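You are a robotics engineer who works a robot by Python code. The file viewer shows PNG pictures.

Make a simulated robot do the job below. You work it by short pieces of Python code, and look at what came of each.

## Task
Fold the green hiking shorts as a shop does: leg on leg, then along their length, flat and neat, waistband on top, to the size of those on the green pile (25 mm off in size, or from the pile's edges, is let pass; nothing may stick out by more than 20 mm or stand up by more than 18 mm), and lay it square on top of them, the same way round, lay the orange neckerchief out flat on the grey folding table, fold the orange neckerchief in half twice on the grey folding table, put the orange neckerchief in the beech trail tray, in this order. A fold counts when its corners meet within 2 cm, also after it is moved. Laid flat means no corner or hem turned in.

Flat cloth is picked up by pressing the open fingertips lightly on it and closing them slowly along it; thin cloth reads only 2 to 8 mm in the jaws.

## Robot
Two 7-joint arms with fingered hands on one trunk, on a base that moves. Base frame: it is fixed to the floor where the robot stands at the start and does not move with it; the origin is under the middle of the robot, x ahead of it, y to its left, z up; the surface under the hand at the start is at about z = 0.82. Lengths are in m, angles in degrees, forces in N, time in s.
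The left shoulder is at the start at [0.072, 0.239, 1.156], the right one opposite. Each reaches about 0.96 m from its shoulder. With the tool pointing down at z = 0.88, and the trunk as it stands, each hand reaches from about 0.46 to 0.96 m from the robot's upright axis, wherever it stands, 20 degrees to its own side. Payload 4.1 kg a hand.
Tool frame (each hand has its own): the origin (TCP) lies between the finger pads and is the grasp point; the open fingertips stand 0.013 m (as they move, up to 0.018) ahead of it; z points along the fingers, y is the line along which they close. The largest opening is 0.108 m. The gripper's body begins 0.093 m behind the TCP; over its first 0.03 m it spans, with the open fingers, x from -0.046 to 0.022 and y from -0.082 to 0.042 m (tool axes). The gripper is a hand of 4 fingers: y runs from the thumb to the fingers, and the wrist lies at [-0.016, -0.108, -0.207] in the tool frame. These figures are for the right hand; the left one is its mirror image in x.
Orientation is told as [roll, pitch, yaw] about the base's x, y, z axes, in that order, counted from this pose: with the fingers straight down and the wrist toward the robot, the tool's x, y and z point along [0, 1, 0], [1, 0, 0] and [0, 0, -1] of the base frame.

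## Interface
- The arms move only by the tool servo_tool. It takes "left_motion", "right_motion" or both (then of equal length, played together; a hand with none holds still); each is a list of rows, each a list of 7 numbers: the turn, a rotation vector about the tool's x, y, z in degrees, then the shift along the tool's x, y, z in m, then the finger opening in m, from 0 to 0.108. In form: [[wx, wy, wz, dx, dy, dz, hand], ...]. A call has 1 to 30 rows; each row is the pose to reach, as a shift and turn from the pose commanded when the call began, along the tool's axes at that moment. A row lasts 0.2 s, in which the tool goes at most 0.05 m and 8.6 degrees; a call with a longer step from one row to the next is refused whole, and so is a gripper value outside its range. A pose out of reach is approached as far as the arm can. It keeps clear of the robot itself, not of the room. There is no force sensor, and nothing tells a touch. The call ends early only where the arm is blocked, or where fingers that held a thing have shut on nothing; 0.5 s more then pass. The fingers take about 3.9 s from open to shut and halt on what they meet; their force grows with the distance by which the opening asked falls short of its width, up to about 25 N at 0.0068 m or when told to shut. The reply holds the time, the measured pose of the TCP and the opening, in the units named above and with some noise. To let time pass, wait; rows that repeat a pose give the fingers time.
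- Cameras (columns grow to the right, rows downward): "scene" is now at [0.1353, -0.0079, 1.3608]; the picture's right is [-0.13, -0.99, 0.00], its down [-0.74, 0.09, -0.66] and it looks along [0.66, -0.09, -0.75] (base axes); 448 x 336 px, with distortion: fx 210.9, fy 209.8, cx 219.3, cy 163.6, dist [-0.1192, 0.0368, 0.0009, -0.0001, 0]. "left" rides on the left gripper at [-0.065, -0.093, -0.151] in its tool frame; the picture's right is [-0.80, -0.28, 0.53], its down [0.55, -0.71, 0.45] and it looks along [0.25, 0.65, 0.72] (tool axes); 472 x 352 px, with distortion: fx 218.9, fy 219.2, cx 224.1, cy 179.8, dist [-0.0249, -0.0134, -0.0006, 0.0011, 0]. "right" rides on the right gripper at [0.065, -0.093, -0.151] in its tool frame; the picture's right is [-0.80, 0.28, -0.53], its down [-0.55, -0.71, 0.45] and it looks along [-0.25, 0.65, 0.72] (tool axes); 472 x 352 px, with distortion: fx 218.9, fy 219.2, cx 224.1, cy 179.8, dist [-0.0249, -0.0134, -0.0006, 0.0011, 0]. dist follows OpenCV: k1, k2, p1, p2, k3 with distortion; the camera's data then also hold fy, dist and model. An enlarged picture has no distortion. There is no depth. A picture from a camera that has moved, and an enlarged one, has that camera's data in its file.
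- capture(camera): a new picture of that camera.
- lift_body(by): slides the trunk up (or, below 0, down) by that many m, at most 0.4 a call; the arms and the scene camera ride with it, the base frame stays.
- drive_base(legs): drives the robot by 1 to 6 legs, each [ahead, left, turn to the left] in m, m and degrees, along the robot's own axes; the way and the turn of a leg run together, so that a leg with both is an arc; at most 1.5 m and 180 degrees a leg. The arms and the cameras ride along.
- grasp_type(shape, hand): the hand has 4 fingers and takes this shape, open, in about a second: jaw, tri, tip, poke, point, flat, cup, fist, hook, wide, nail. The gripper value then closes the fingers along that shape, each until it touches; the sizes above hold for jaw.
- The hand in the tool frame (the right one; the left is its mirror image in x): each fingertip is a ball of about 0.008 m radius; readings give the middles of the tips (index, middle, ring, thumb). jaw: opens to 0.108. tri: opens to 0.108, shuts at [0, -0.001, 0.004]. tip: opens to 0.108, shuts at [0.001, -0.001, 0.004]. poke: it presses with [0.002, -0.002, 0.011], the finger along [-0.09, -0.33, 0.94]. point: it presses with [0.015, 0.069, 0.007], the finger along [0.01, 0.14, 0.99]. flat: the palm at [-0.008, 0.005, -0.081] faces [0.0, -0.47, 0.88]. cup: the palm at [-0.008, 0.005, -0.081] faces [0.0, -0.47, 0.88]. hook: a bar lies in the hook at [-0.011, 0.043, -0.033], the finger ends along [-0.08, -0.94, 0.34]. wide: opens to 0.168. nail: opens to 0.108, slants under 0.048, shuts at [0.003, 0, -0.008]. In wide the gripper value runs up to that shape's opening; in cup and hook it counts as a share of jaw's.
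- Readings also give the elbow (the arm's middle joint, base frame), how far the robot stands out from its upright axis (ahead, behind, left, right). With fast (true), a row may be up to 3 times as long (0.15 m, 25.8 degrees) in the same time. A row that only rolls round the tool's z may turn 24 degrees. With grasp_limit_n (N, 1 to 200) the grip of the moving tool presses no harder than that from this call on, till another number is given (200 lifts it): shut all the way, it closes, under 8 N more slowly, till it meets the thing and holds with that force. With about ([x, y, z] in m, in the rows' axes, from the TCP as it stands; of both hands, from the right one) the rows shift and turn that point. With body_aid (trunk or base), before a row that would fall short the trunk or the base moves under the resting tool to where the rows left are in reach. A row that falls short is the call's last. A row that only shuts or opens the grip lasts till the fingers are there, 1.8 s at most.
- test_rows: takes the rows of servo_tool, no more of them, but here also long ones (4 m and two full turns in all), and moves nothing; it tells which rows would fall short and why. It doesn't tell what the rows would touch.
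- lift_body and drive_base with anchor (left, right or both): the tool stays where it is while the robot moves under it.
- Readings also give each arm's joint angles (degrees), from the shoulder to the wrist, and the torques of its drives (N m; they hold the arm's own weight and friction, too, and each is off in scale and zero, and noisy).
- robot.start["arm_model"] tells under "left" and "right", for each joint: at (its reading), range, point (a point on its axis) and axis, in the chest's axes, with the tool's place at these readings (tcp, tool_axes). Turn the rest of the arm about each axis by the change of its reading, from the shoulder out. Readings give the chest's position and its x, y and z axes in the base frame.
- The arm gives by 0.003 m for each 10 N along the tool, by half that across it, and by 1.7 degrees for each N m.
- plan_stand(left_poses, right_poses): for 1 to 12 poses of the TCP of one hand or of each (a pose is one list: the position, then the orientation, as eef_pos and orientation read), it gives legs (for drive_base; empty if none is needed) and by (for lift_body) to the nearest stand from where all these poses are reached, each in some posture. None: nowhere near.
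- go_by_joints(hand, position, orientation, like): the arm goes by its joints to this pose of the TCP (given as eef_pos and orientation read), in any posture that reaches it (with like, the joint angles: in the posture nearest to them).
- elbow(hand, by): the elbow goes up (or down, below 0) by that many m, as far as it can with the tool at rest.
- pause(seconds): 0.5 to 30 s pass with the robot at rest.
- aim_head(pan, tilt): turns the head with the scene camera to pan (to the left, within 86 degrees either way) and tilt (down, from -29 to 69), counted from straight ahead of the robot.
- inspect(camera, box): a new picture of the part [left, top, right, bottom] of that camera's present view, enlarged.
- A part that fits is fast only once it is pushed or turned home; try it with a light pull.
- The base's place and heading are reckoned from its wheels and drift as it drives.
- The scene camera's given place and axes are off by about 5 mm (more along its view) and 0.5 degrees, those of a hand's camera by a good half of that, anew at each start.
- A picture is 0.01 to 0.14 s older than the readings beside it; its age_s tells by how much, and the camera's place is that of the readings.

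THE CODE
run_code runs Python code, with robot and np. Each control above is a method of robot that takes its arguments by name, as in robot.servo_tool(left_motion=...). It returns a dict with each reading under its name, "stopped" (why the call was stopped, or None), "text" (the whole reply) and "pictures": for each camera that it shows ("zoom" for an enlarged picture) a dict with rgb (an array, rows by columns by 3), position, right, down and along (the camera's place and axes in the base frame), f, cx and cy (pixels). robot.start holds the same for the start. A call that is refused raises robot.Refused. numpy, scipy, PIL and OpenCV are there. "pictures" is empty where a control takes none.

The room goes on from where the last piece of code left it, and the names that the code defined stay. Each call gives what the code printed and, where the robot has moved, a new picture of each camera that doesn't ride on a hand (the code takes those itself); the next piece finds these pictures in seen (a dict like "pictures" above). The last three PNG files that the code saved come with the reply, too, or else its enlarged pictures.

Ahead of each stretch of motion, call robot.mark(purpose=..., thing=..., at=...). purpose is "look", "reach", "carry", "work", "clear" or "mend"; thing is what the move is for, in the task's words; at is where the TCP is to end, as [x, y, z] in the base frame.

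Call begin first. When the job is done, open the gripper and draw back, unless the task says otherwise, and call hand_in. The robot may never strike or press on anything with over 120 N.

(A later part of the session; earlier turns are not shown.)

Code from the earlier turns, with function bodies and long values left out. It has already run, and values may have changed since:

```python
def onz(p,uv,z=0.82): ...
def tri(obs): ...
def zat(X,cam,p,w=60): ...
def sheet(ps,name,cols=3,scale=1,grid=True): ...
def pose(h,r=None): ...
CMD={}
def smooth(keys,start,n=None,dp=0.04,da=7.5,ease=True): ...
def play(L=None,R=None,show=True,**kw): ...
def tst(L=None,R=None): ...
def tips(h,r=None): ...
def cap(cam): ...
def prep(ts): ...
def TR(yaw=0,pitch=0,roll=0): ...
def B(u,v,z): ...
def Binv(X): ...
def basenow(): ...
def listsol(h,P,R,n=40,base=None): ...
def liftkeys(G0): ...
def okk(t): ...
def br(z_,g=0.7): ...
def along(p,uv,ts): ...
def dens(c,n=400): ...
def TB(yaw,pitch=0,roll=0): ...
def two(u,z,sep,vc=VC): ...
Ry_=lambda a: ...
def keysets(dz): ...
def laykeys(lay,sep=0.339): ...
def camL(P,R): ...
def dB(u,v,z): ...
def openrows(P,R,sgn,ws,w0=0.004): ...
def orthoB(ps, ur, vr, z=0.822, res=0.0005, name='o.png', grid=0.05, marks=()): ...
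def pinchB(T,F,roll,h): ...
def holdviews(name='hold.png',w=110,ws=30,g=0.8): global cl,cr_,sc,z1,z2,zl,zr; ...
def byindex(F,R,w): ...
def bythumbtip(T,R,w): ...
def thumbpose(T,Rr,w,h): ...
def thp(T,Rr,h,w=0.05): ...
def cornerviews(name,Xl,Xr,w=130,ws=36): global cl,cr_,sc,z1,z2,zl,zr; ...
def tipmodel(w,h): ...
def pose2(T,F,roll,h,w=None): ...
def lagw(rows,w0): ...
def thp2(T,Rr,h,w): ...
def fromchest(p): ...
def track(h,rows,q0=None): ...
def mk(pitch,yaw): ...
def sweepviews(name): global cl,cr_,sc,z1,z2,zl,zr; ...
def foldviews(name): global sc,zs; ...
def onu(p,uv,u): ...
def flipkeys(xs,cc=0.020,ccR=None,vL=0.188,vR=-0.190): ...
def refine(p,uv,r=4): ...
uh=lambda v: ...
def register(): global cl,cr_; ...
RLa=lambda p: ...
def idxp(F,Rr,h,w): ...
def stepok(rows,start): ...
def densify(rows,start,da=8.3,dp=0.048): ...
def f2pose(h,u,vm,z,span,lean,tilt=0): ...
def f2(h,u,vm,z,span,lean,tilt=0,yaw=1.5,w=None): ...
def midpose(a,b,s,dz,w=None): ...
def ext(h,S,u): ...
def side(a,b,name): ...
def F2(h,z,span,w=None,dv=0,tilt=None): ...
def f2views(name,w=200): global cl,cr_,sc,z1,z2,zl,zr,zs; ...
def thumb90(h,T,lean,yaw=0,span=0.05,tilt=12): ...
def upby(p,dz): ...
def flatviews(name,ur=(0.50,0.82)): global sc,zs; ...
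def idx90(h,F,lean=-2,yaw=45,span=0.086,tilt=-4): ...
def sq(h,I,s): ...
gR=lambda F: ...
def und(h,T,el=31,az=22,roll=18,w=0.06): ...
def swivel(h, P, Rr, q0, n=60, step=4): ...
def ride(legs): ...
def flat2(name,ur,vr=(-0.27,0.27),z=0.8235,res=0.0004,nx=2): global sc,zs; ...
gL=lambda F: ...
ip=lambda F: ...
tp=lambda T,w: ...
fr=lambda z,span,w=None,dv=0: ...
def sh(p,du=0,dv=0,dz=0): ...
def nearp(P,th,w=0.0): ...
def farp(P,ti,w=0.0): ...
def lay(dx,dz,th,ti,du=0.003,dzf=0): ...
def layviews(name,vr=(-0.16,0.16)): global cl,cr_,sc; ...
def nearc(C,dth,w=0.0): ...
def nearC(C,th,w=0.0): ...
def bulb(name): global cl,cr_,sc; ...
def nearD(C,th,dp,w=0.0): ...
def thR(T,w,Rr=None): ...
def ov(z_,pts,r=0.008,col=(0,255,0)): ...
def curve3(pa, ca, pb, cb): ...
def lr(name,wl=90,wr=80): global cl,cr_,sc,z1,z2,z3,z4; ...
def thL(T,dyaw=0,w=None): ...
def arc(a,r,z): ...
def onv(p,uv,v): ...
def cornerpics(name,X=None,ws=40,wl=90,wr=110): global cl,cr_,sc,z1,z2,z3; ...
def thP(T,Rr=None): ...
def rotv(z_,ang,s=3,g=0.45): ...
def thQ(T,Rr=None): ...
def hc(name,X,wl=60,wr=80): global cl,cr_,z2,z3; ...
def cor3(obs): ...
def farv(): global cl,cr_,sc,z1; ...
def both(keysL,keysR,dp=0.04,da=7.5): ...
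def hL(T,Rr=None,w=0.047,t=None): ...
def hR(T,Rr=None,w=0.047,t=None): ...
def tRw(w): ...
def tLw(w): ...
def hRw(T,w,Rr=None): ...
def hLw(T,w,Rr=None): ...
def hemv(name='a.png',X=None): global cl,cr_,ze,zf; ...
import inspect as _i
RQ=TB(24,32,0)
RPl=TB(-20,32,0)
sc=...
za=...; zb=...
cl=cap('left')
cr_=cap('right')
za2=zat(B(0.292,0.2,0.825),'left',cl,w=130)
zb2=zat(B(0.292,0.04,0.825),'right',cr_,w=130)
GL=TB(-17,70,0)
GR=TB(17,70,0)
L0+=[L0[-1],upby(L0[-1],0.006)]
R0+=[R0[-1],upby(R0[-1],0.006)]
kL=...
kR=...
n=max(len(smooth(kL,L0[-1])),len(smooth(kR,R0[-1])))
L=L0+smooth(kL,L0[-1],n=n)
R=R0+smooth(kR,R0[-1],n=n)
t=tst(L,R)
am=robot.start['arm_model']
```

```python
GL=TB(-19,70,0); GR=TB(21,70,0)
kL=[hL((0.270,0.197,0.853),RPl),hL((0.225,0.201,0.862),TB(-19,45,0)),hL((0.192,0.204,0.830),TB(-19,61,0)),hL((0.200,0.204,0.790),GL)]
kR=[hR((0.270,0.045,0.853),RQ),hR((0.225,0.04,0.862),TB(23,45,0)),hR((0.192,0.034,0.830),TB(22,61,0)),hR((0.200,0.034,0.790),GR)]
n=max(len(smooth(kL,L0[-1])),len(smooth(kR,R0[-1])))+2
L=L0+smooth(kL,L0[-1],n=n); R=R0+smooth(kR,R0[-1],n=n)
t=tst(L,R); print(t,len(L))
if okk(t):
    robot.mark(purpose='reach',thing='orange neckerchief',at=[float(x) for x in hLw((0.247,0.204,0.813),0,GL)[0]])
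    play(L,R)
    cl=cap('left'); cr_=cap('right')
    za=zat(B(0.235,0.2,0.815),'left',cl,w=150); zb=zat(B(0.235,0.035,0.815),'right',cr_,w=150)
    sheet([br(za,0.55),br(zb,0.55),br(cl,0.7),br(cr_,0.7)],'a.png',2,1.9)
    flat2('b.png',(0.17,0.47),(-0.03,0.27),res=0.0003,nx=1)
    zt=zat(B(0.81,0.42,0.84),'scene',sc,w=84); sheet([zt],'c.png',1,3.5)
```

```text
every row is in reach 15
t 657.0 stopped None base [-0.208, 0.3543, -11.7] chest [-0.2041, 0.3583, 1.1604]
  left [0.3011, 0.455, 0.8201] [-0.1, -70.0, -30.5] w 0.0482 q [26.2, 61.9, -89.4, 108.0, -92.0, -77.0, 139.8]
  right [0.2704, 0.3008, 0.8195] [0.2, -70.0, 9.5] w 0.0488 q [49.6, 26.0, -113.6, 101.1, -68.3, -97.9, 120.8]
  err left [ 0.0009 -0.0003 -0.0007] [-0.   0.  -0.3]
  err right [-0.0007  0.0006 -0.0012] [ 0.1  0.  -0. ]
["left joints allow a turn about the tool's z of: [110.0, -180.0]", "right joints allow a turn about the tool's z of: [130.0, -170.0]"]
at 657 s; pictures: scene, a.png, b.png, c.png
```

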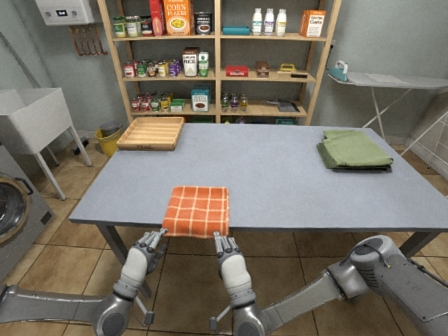

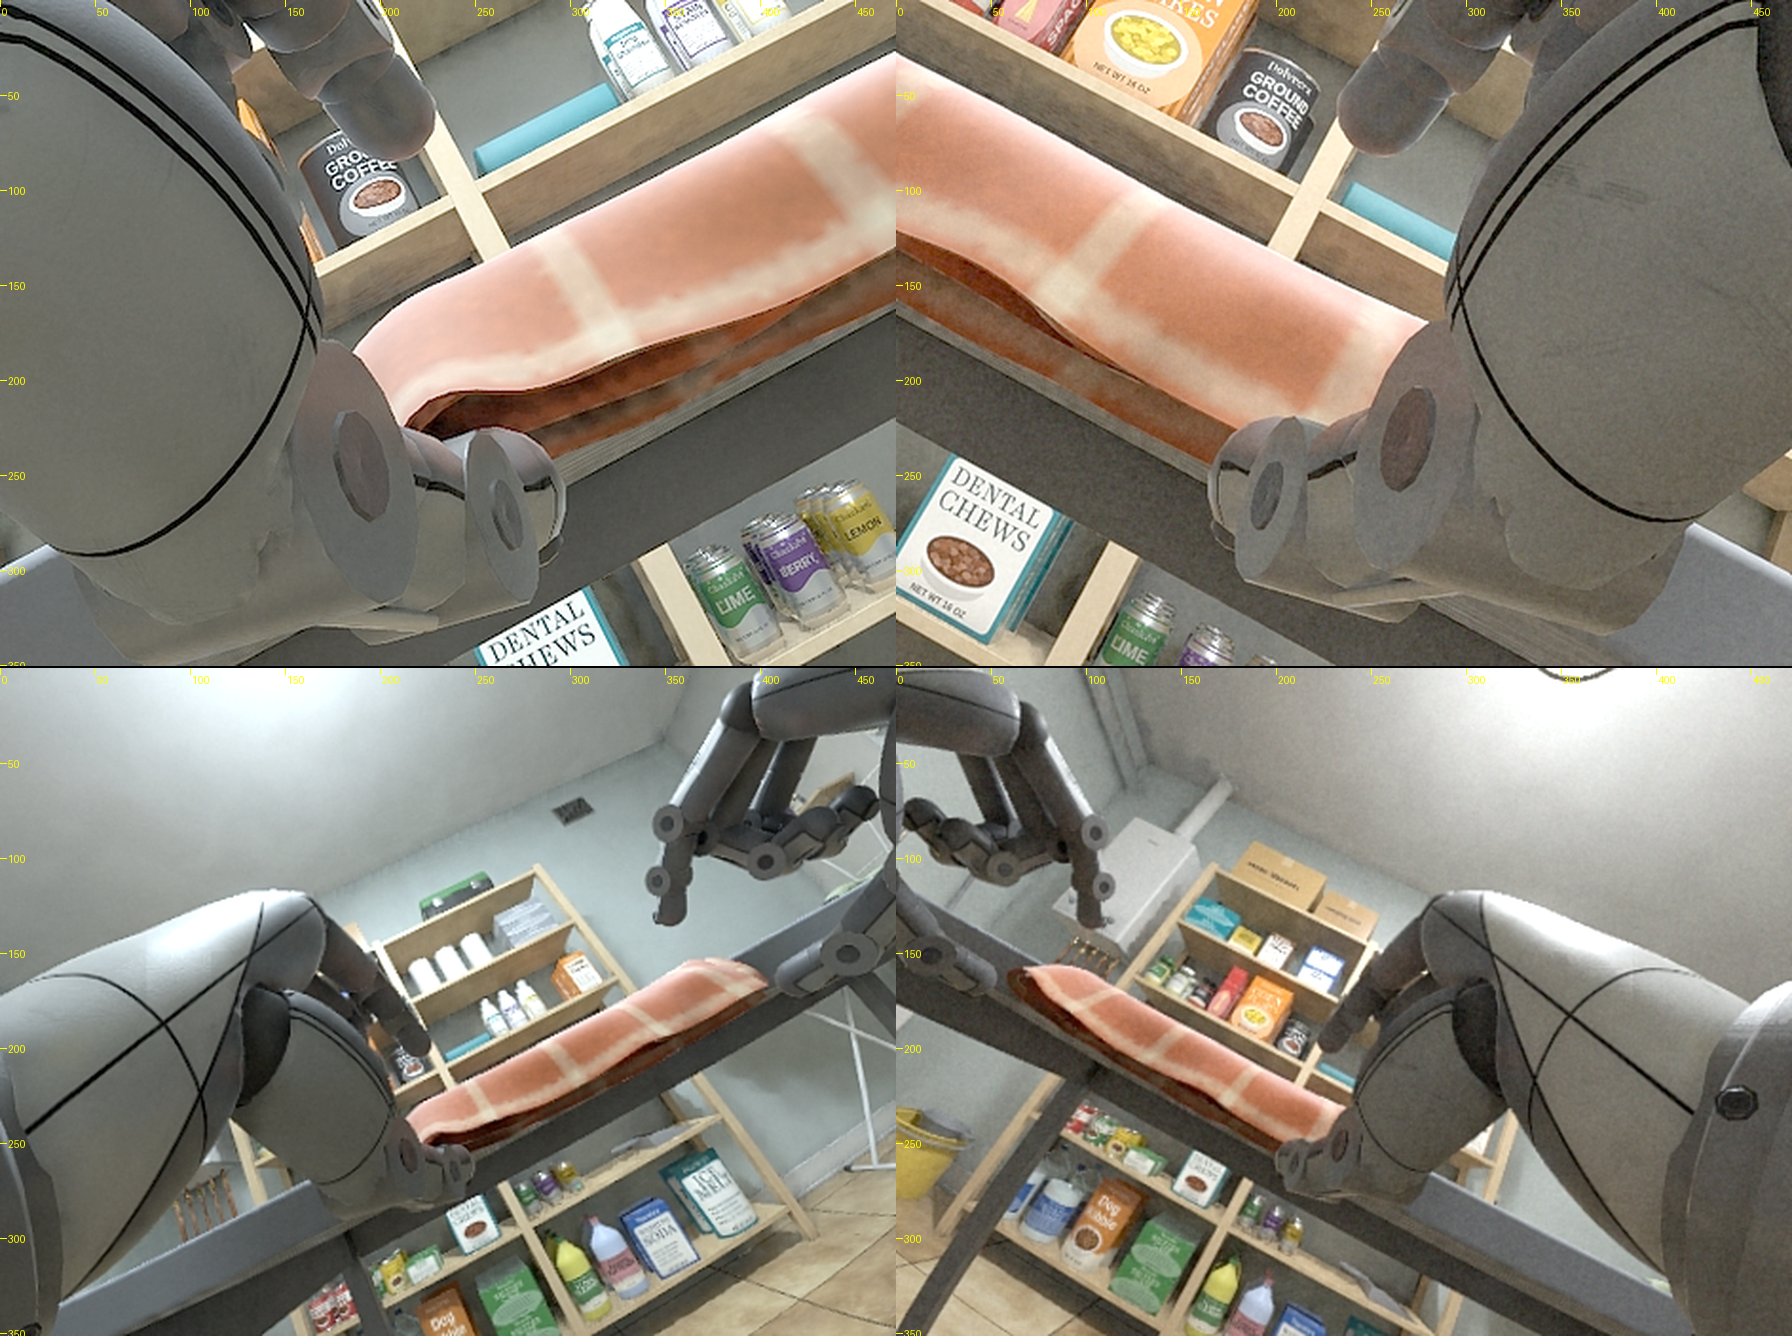

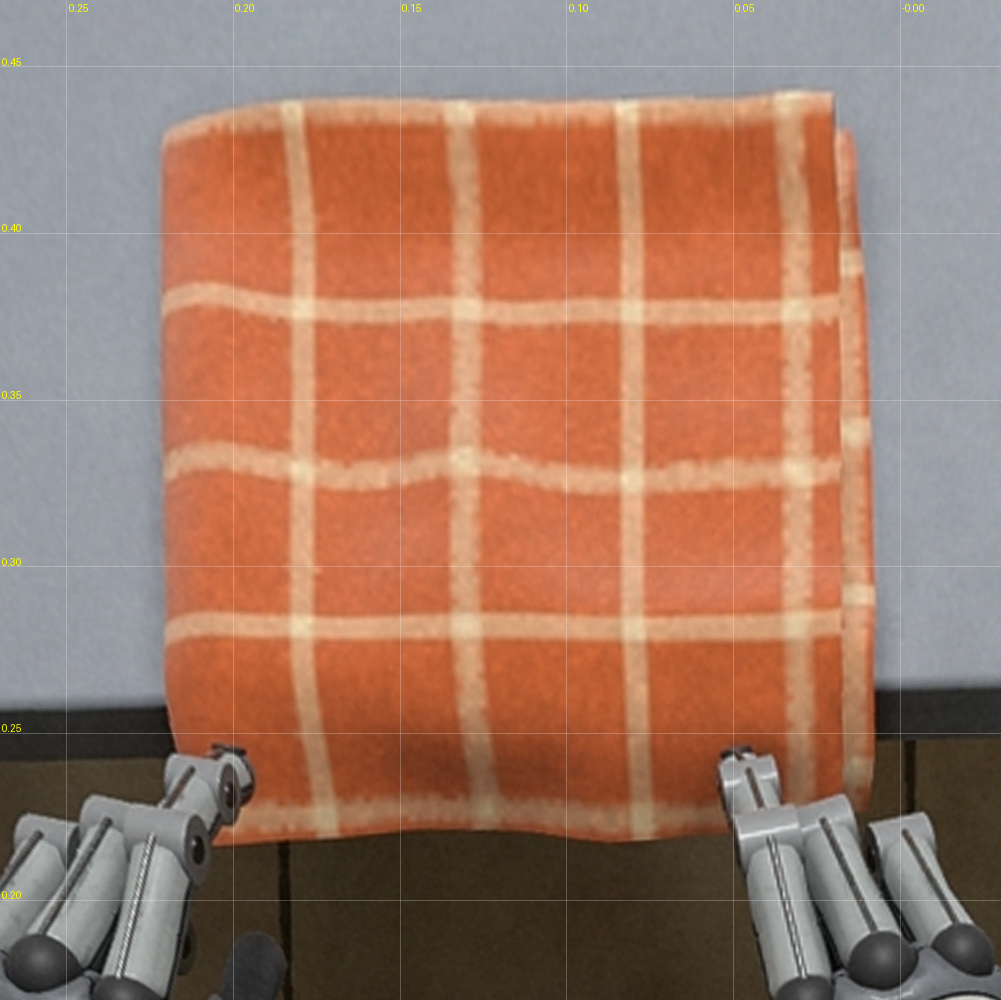

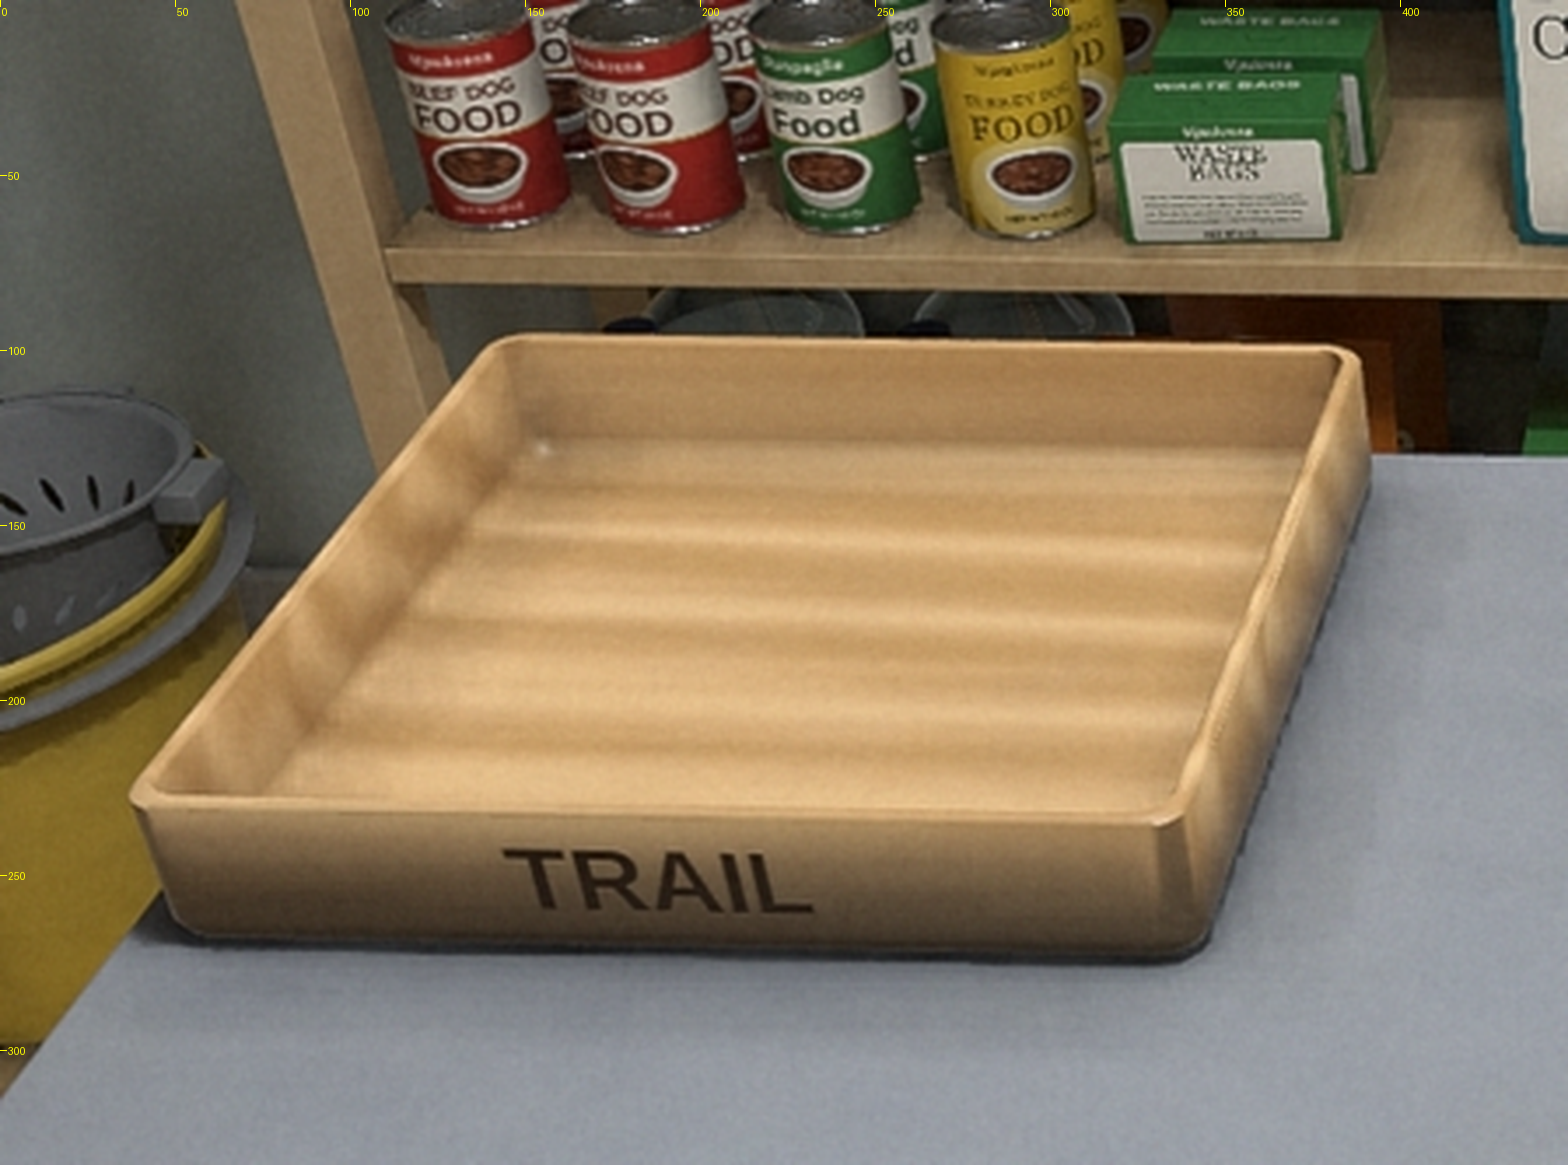

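```python
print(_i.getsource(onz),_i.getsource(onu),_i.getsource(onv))
for a in ([(za,(330.5,181.6)),(cr_,(103.7,184.7))],[(zb,(78.4,168.4)),(cl,(351.6,192.6))]):
    X,res=tri([(p,np.array(q,float)) for p,q in a]); print(Binv(X).round(4),res)
pts={'bNR':(1203,958),'bNL':(172,935),'bFR':(1372,490)}
for k,p in pts.items(): print(k,Binv(onz(zt,np.array(p)/3.5,0.82)).round(4))
for z in (0.86,0.865,0.87):
    print(z,{k:Binv(onz(zt,np.array(p)/3.5,z)).round(3)[:2] for k,p in {'NR':(1182,822),'NL':(125,805),'FL':(505,334),'FR':(1364,346)}.items()})
for z in (0.824,0.828): print('floor far',z,Binv(onz(zt,np.array((900,443))/3.5,z)).round(4),'floor left',Binv(onz(zt,np.array((400,615))/3.5,z)).round(4))
zc1=zat(B(0.235,0.02,0.812),'left',cl,w=50); zc2=zat(B(0.235,0.21,0.812),'right',cr_,w=50)
zc3=zat(B(0.235,0.17,0.812),'left',cl,w=80); zc4=zat(B(0.235,0.07,0.812),'right',cr_,w=80)
sheet([br(z,0.45) for z in (zc1,zc2,zc3,zc4)],'a.png',2,1.9)
```

```text
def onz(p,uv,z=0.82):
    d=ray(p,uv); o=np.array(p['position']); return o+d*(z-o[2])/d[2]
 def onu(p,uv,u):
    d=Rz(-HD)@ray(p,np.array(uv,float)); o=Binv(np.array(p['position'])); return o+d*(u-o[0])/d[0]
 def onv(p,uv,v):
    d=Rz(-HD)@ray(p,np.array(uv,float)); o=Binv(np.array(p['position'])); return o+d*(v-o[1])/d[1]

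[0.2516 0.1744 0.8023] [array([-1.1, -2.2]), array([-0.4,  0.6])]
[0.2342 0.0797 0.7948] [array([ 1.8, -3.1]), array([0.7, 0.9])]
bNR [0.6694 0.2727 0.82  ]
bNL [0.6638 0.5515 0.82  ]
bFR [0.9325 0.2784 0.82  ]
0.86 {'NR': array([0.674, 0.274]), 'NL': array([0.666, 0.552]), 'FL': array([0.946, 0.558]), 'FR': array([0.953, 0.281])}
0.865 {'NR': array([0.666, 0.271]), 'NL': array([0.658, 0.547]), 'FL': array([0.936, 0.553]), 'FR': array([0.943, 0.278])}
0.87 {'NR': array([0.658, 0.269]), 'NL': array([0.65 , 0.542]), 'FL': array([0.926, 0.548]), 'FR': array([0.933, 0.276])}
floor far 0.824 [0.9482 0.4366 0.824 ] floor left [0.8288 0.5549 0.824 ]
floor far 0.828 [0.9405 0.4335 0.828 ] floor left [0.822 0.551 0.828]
at 657 s; pictures: a.png
```

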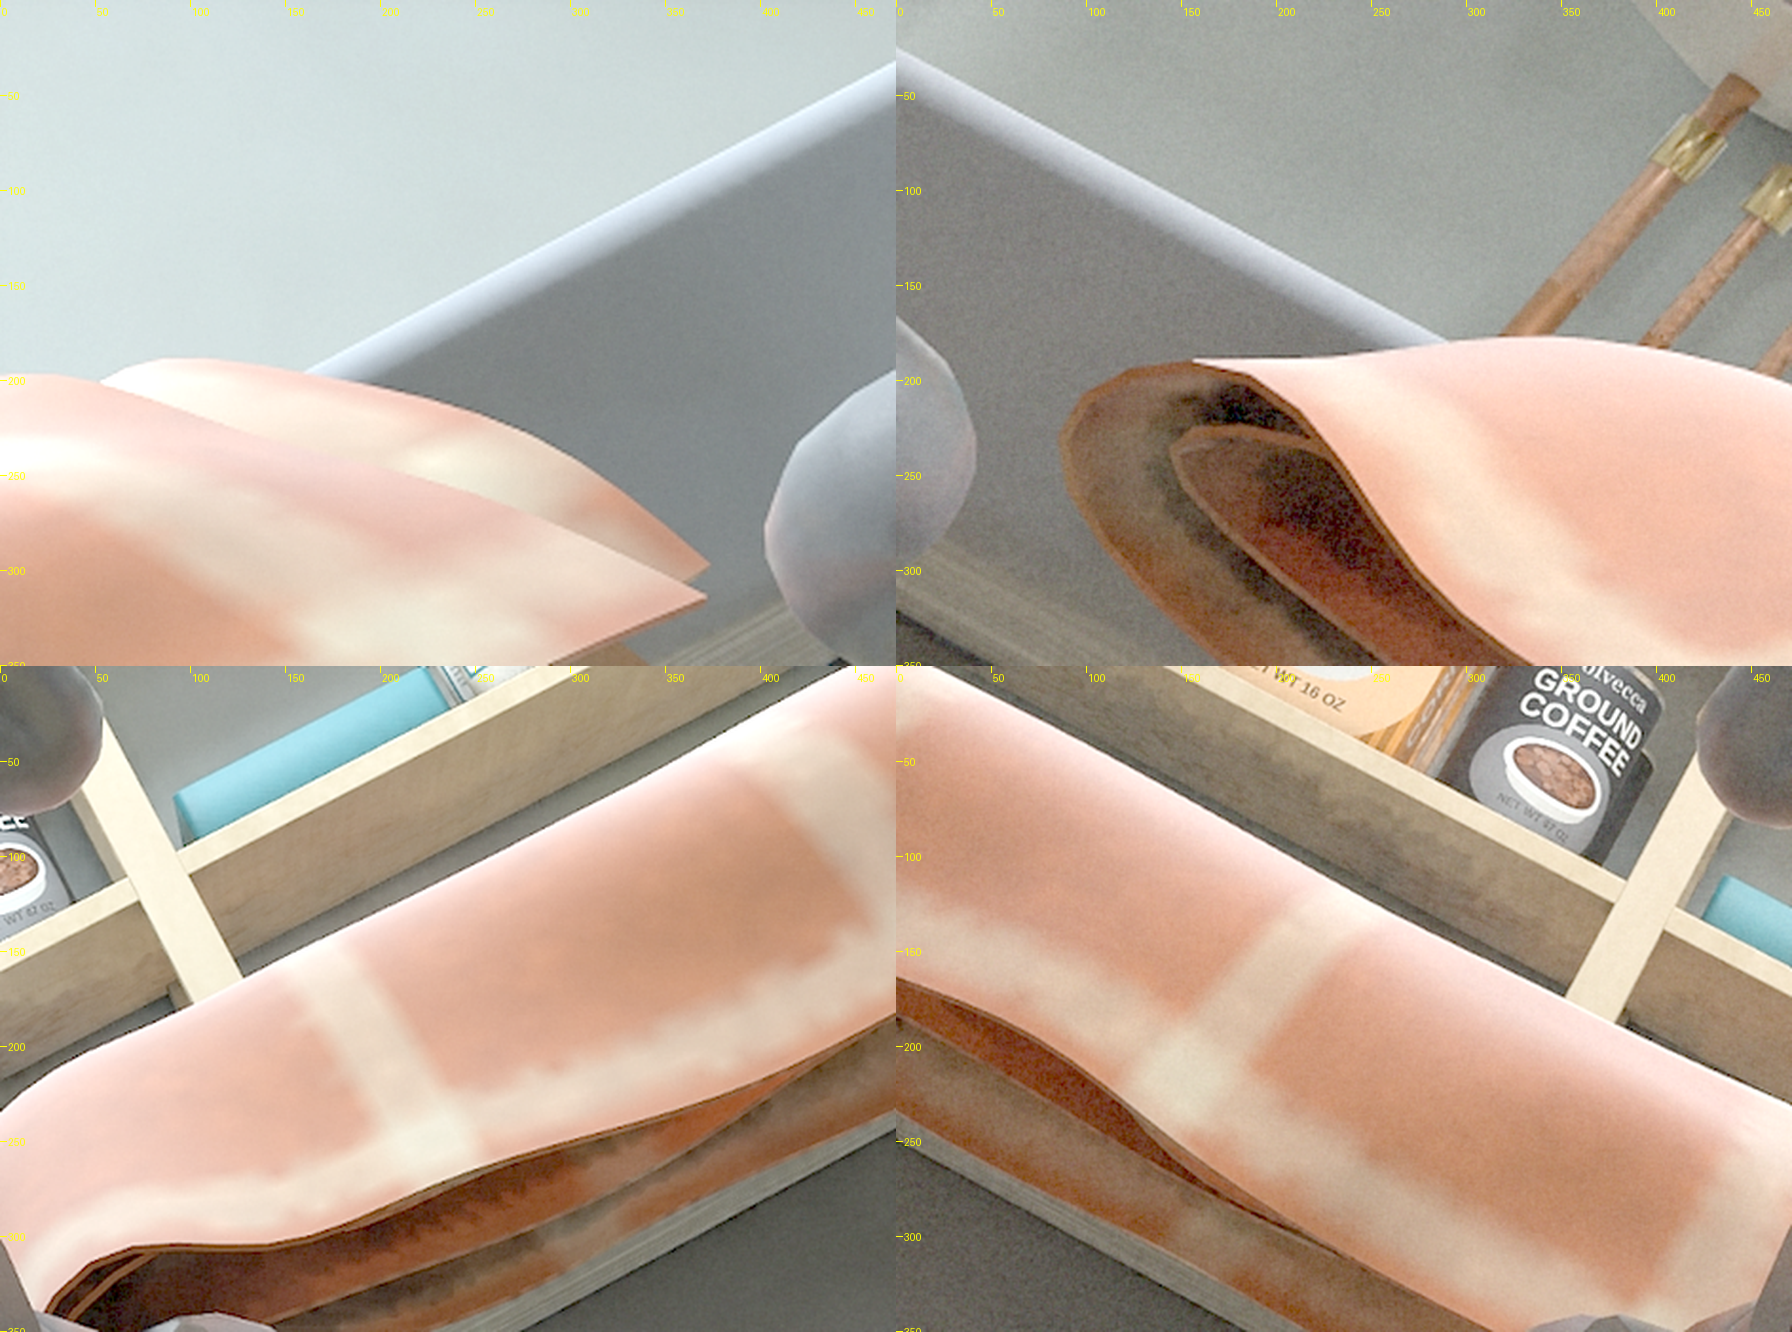

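```python
def ptB(p,uv,ua):
    o=Binv(np.array(sc['position'])); best=None
    for u in np.arange(0.2,0.27,0.0005):
        X=onu(p,uv,u); app=o[0]+(X[0]-o[0])*(o[2]-0.8235)/(o[2]-X[2])
        if best is None or abs(app-ua)<best[0]: best=(abs(app-ua),X)
    return best[1].round(4)
print('TR corner',ptB(zc1,(371.6,314.2),0.2185),'LL corner',onv(zc1,(373,298),0.009).round(4))
print('TR hem at stripe L',ptB(zc3,(452/1.9,(1170-666)/1.9),0.2175))
print('TR hem at stripe R',ptB(zc4,((1165-896)/1.9,(1142-666)/1.9),0.2175))
print('fold end',onv(zc2,((1062-896)/1.9,445/1.9),0.219).round(4),onv(zc2,((1172-896)/1.9,450/1.9),0.215).round(4))
for u in (0.235,0.24,0.245):
    print(u,'TL hem L',onu(zc3,(560/1.9,(1275-666)/1.9),u).round(4),'TL hem R',onu(zc4,((1180-896)/1.9,(1260-666)/1.9),u).round(4))
print(Binv(np.array(cl['position'])).round(3),Binv(np.array(cr_['position'])).round(3))
print([Binv(x).round(4) for x in (tips('left')[3],tips('right')[3])])
```

```text
TR corner [0.2375 0.0169 0.7927] LL corner [0.2453 0.009  0.7945]
TR hem at stripe L [0.232  0.1773 0.7997]
TR hem at stripe R [0.2355 0.0784 0.794 ]
fold end [0.2328 0.219  0.7981] [0.2348 0.215  0.801 ]
0.235 TL hem L [0.235  0.1734 0.7886] TL hem R [0.235  0.072  0.7862]
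0.24 TL hem L [0.24   0.1729 0.7887] TL hem R [0.24   0.0728 0.7863]
0.245 TL hem L [0.245  0.1724 0.7888] TL hem R [0.245  0.0736 0.7864]
[0.024 0.193 0.784] [0.02  0.039 0.782]
[array([0.2   , 0.2038, 0.7892]), array([0.1999, 0.0357, 0.7879])]
at 657 s; pictures: none, as the robot has not moved
```

```python
zq=zat(B(0.175,0.03,0.79),'left',cl,w=110)
Tb=Binv(tips('right')[3]); dirb=np.array([-np.cos(np.radians(30)),-np.sin(np.radians(30)),0])
pts=[B(*(Tb+dirb*s+np.array([0,0,dz]))) for s in (0,0.02,0.04) for dz in (0,)]
sheet([ov(zq,pts,0.008)],'a.png',1,3)
```

```text
at 657 s; pictures: a.png
```

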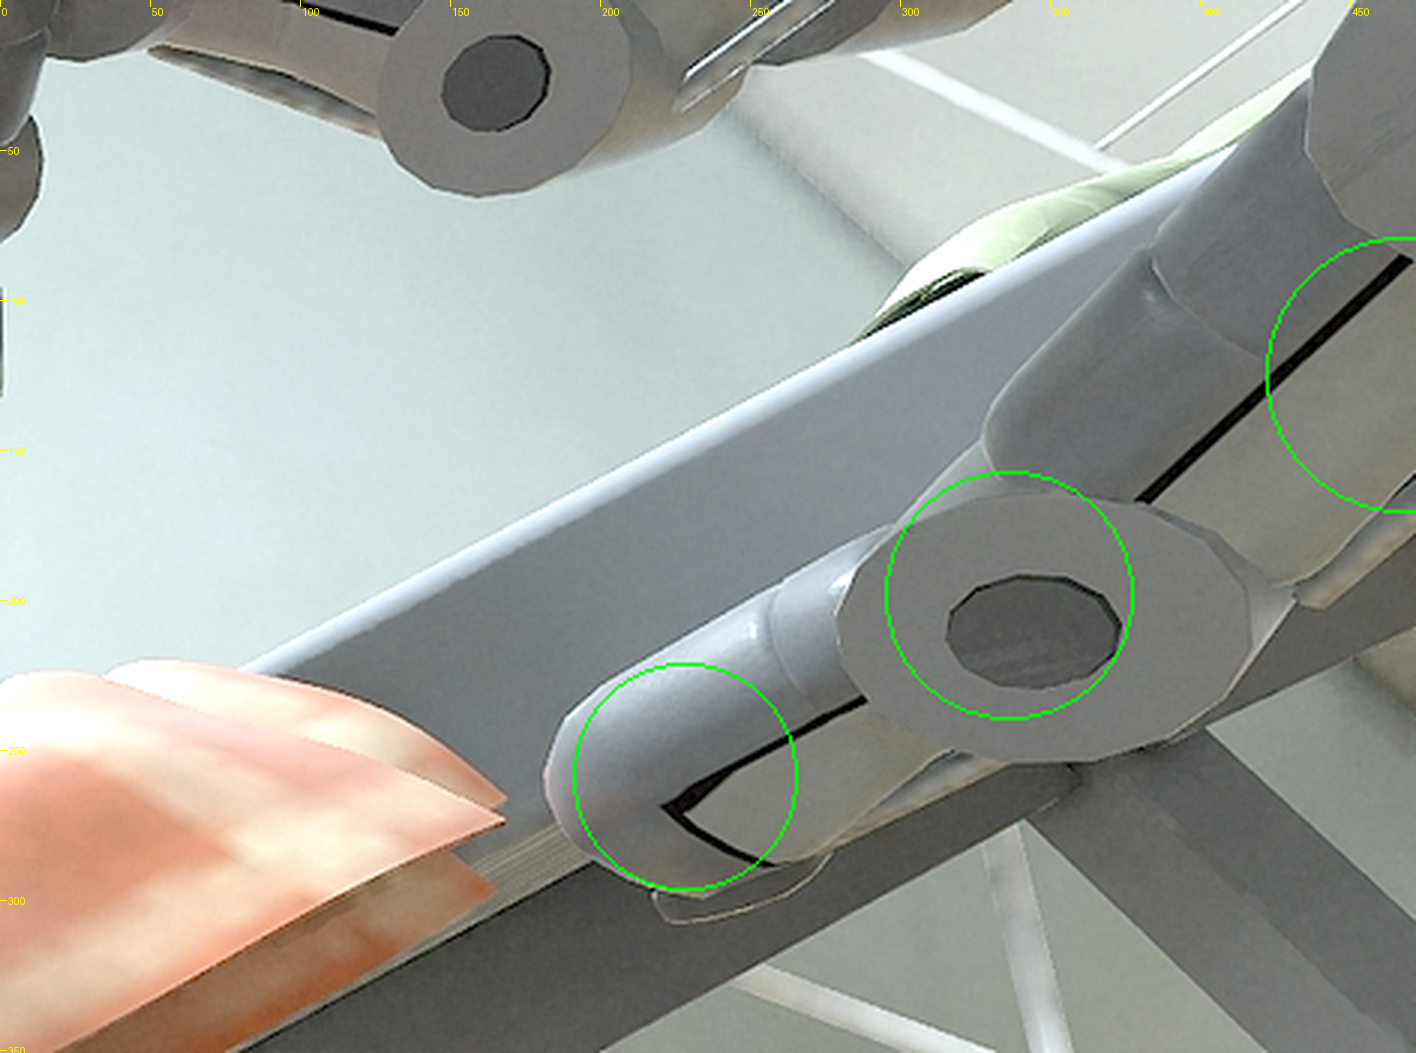

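```python
P_,R_=pose('right')
print([Binv(x).round(4) for x in tips('right')])
zq2=zat(B(0.19,0.025,0.835),'left',cl,w=130)
zq3=zat(B(0.19,0.21,0.835),'right',cr_,w=130)
sheet([ov(zq2,tips('right'),0.008),ov(zq3,tips('left'),0.008)],'a.png',2,2)
for v in (0.03,0.025,0.02): print(v,onv(zq,(165,28),v).round(4),onv(zq,(160,65),v).round(4))
```

```text
[array([0.2199, 0.0458, 0.8474]), array([0.1649, 0.0139, 0.8329]), array([ 0.1612, -0.005 ,  0.8328]), array([0.1999, 0.0357, 0.7879])]
0.03 [0.1765 0.03   0.8331] [0.1834 0.03   0.8284]
0.025 [0.1811 0.025  0.8346] [0.1882 0.025  0.8298]
0.02 [0.1858 0.02   0.8361] [0.1931 0.02   0.8311]
at 657 s; pictures: a.png
```

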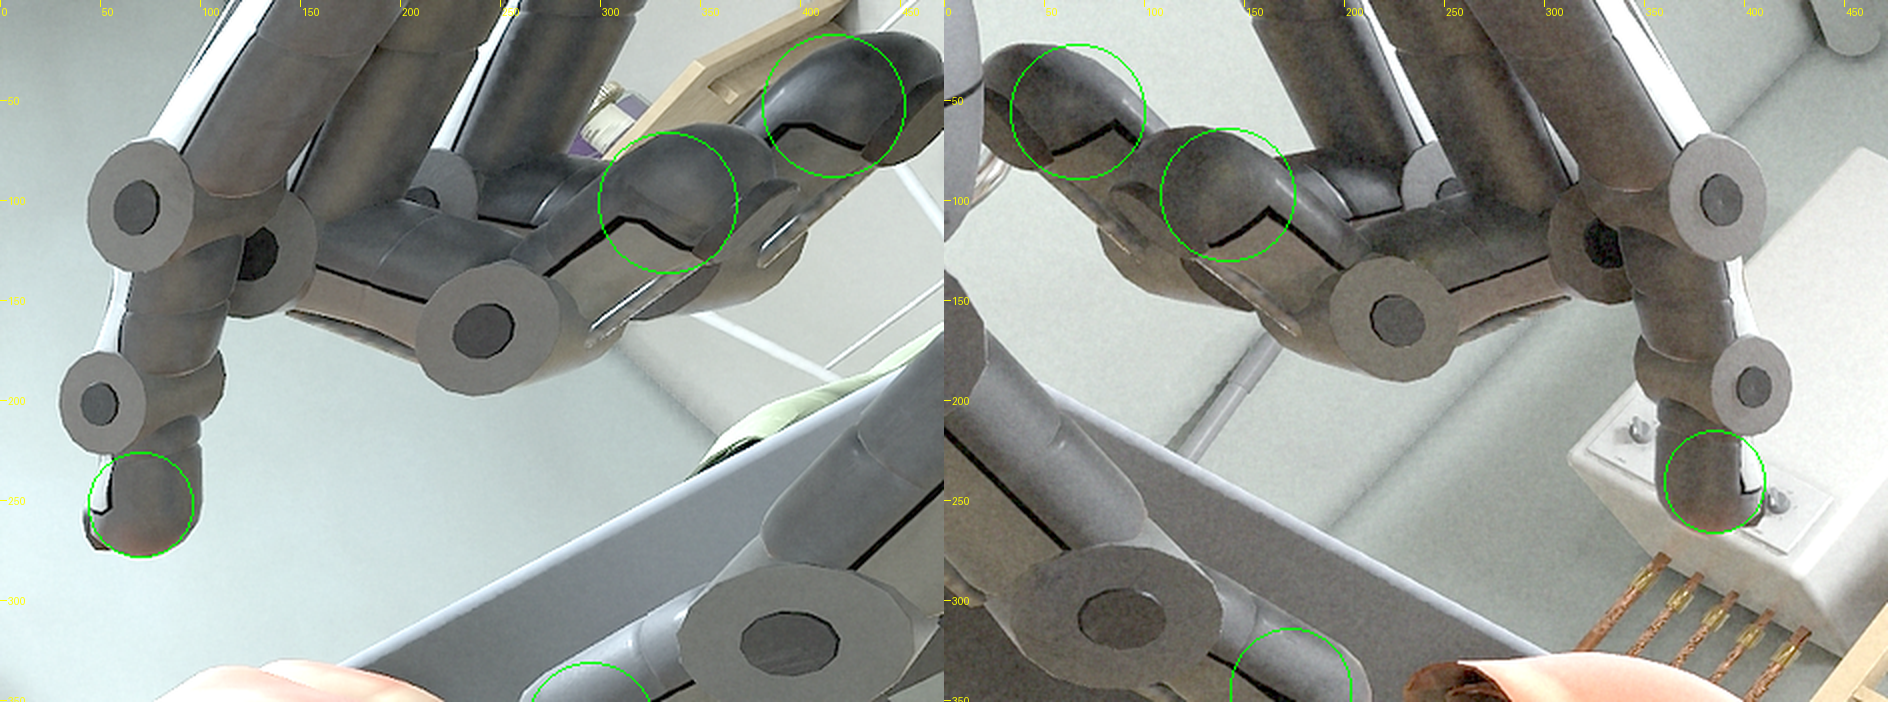

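```python
seq=[(0.206,0.784,0.0525),(0.215,0.777,0.058),(0.227,0.7735,0.0635),(0.241,0.7725,0.069),(0.254,0.7725,0.069),(0.262,0.773,0.069),(0.264,0.7735,0.069)]
L=[hLw((u-0.002,0.203,z+0.001),w,GL) for u,z,w in seq]; R=[hRw((u,0.035,z),w,GR) for u,z,w in seq]
t=tst(L,R); print(t)
if okk(t):
    play(L,R)
    print([Binv(x).round(4) for x in (tips('left')[3],tips('right')[3])])
    cl=cap('left'); cr_=cap('right')
    za=zat(B(0.245,0.03,0.8),'left',cl,w=110); zb=zat(B(0.245,0.205,0.8),'right',cr_,w=110)
    zc=zat(B(0.245,0.19,0.8),'left',cl,w=130); zd=zat(B(0.245,0.05,0.8),'right',cr_,w=130)
    sheet([br(z,0.5) for z in (za,zb,zc,zd)],'a.png',2,1.9)
```

```text
every row is in reach
t 658.7 stopped None base [-0.208, 0.3543, -11.7] chest [-0.2035, 0.3582, 1.1613]
  left [0.3645, 0.4386, 0.8148] [-0.1, -69.9, -30.5] w 0.069 q [31.3, 59.0, -87.8, 100.6, -88.3, -72.9, 144.3]
  right [0.3376, 0.2918, 0.8126] [0.2, -69.9, 9.5] w 0.0686 q [52.7, 26.3, -110.7, 93.2, -64.5, -91.4, 128.2]
  err left [ 0.0012  0.0001 -0.0008] [ 0.   0.1 -0.3]
  err right [-0.0001  0.0006 -0.0019] [ 0.1  0.1 -0. ]
["left joints allow a turn about the tool's z of: [280.0, -180.0]", "right joints allow a turn about the tool's z of: [120.0, -180.0]"]
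[array([0.2624, 0.2022, 0.7745]), array([0.2645, 0.0362, 0.7719])]
at 659 s; pictures: scene, a.png
```

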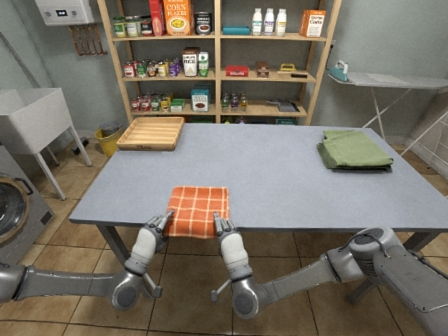

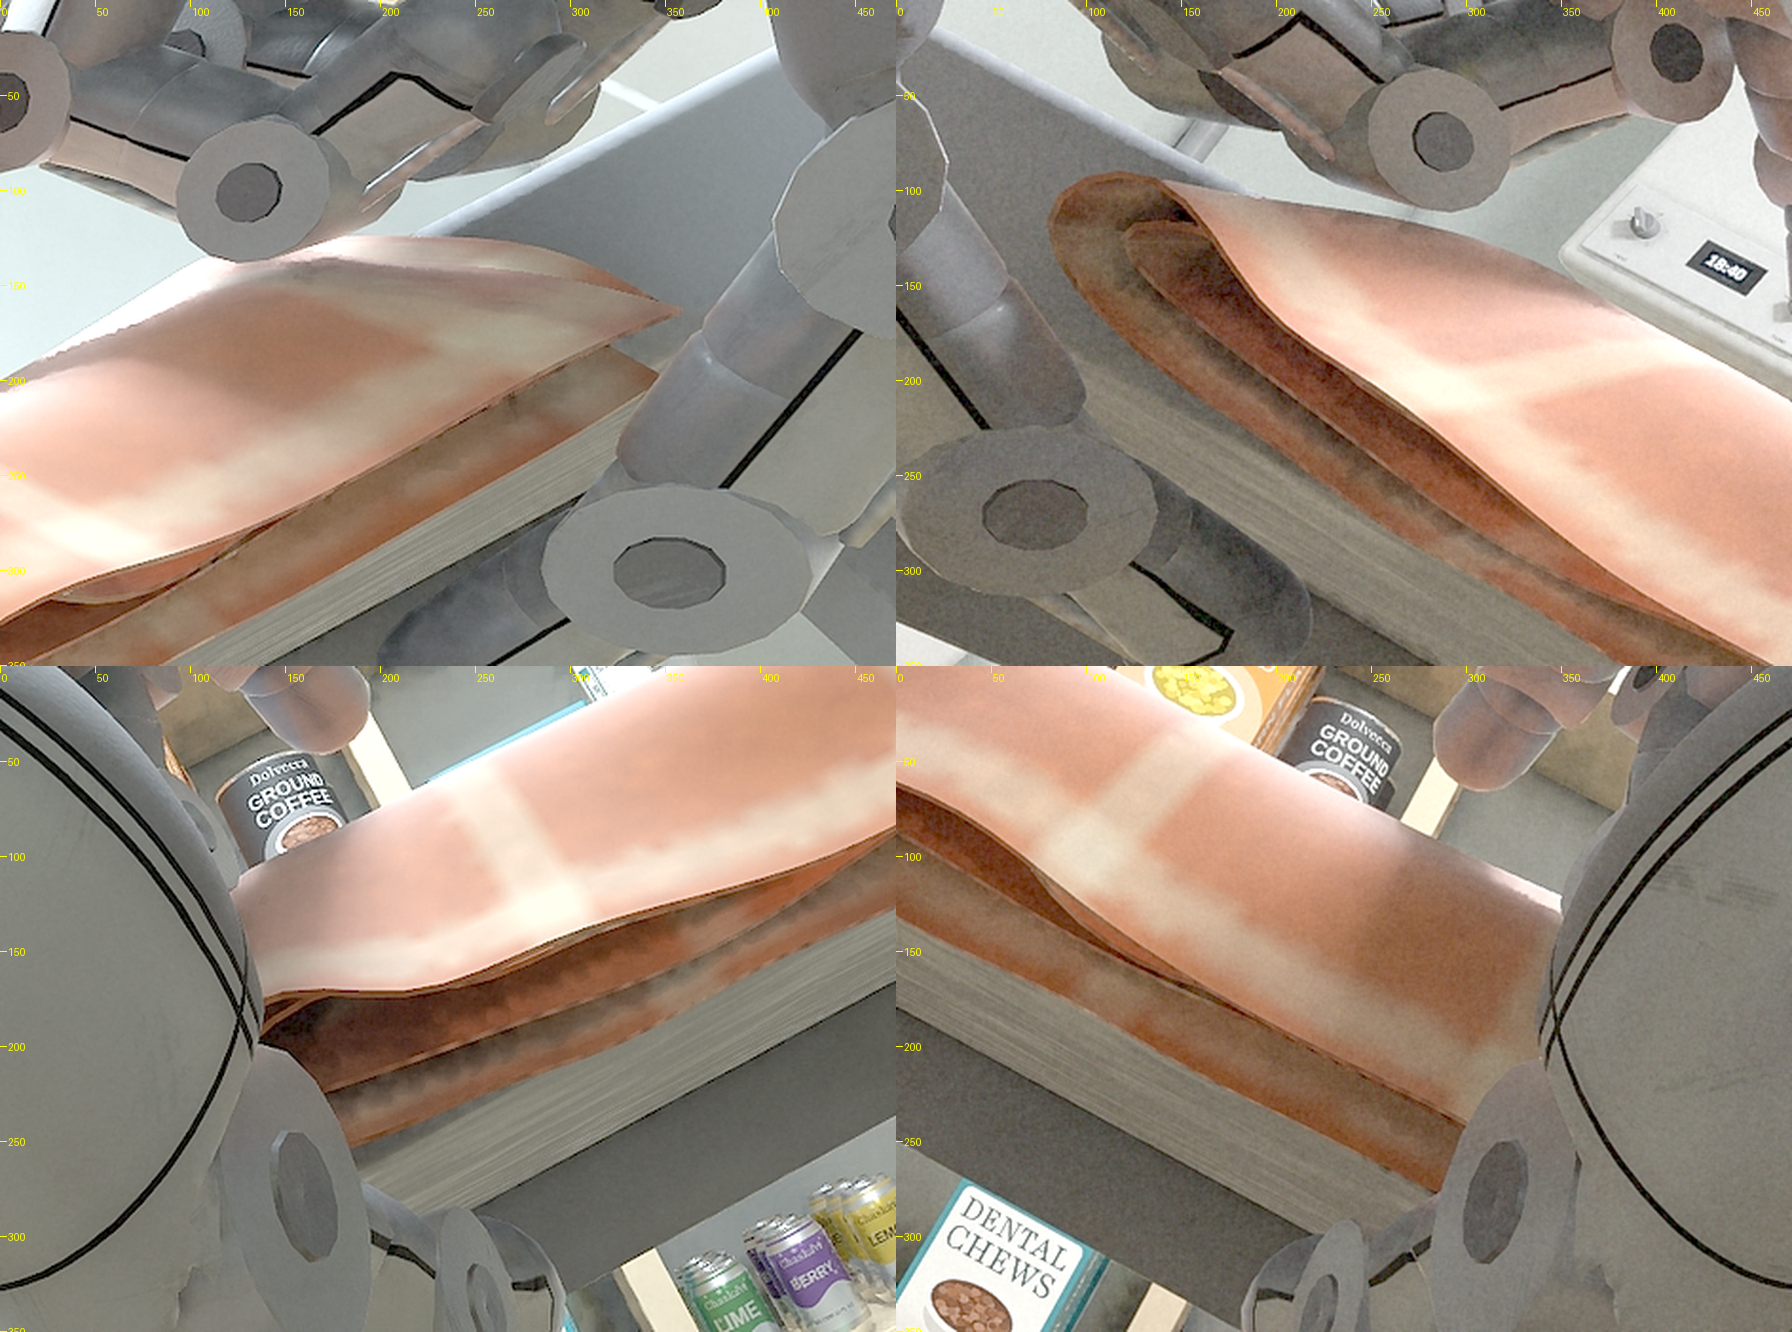

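```python
seq=[(0.2625,0.778,.0635),(0.2575,0.785,.058),(0.253,0.792,.0525),(0.2495,0.799,.047),(0.247,0.806,.0415),(0.246,0.8115,.036),(0.2455,0.8145,.0305)]
L=[hLw((u-0.002,0.203,z),w,GL) for u,z,w in seq]; R=[hRw((u,0.035,z+0.001),w,GR) for u,z,w in seq]
t=tst(L,R); print(t)
if okk(t):
    play(L,R)
    print([Binv(x).round(4) for x in (tips('left')[3],tips('right')[3])])
    cl=cap('left'); cr_=cap('right')
    za=zat(B(0.24,0.035,0.82),'left',cl,w=80); zb=zat(B(0.24,0.2,0.82),'right',cr_,w=80)
    zc=zat(B(0.24,0.19,0.82),'left',cl,w=130); zd=zat(B(0.24,0.05,0.82),'right',cr_,w=130)
    sheet([br(z,0.5) for z in (za,zb,zc,zd)],'a.png',2,1.9)
    flat2('b.png',(0.17,0.47),(-0.03,0.27),res=0.0003,nx=1)
```

```text
every row is in reach
t 660.6 stopped None base [-0.208, 0.3543, -11.7] chest [-0.2037, 0.3583, 1.1616]
  left [0.3428, 0.4493, 0.8366] [-0.1, -69.9, -30.5] w 0.033 q [29.9, 62.5, -87.5, 106.7, -88.5, -73.5, 141.6]
  right [0.3128, 0.2913, 0.8371] [0.1, -69.8, 9.6] w 0.038 q [53.1, 28.0, -111.1, 100.3, -65.0, -94.0, 123.4]
  err left [ 0.002   0.0008 -0.0009] [ 0.   0.1 -0.3]
  err right [-0.0004  0.0009 -0.0013] [ 0.   0.2 -0. ]
["left joints allow a turn about the tool's z of: [280.0, -180.0]", "right joints allow a turn about the tool's z of: [130.0, -180.0]"]
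[array([0.2448, 0.204 , 0.8127]), array([0.2444, 0.0353, 0.8106])]
at 661 s; pictures: scene, a.png, b.png
```

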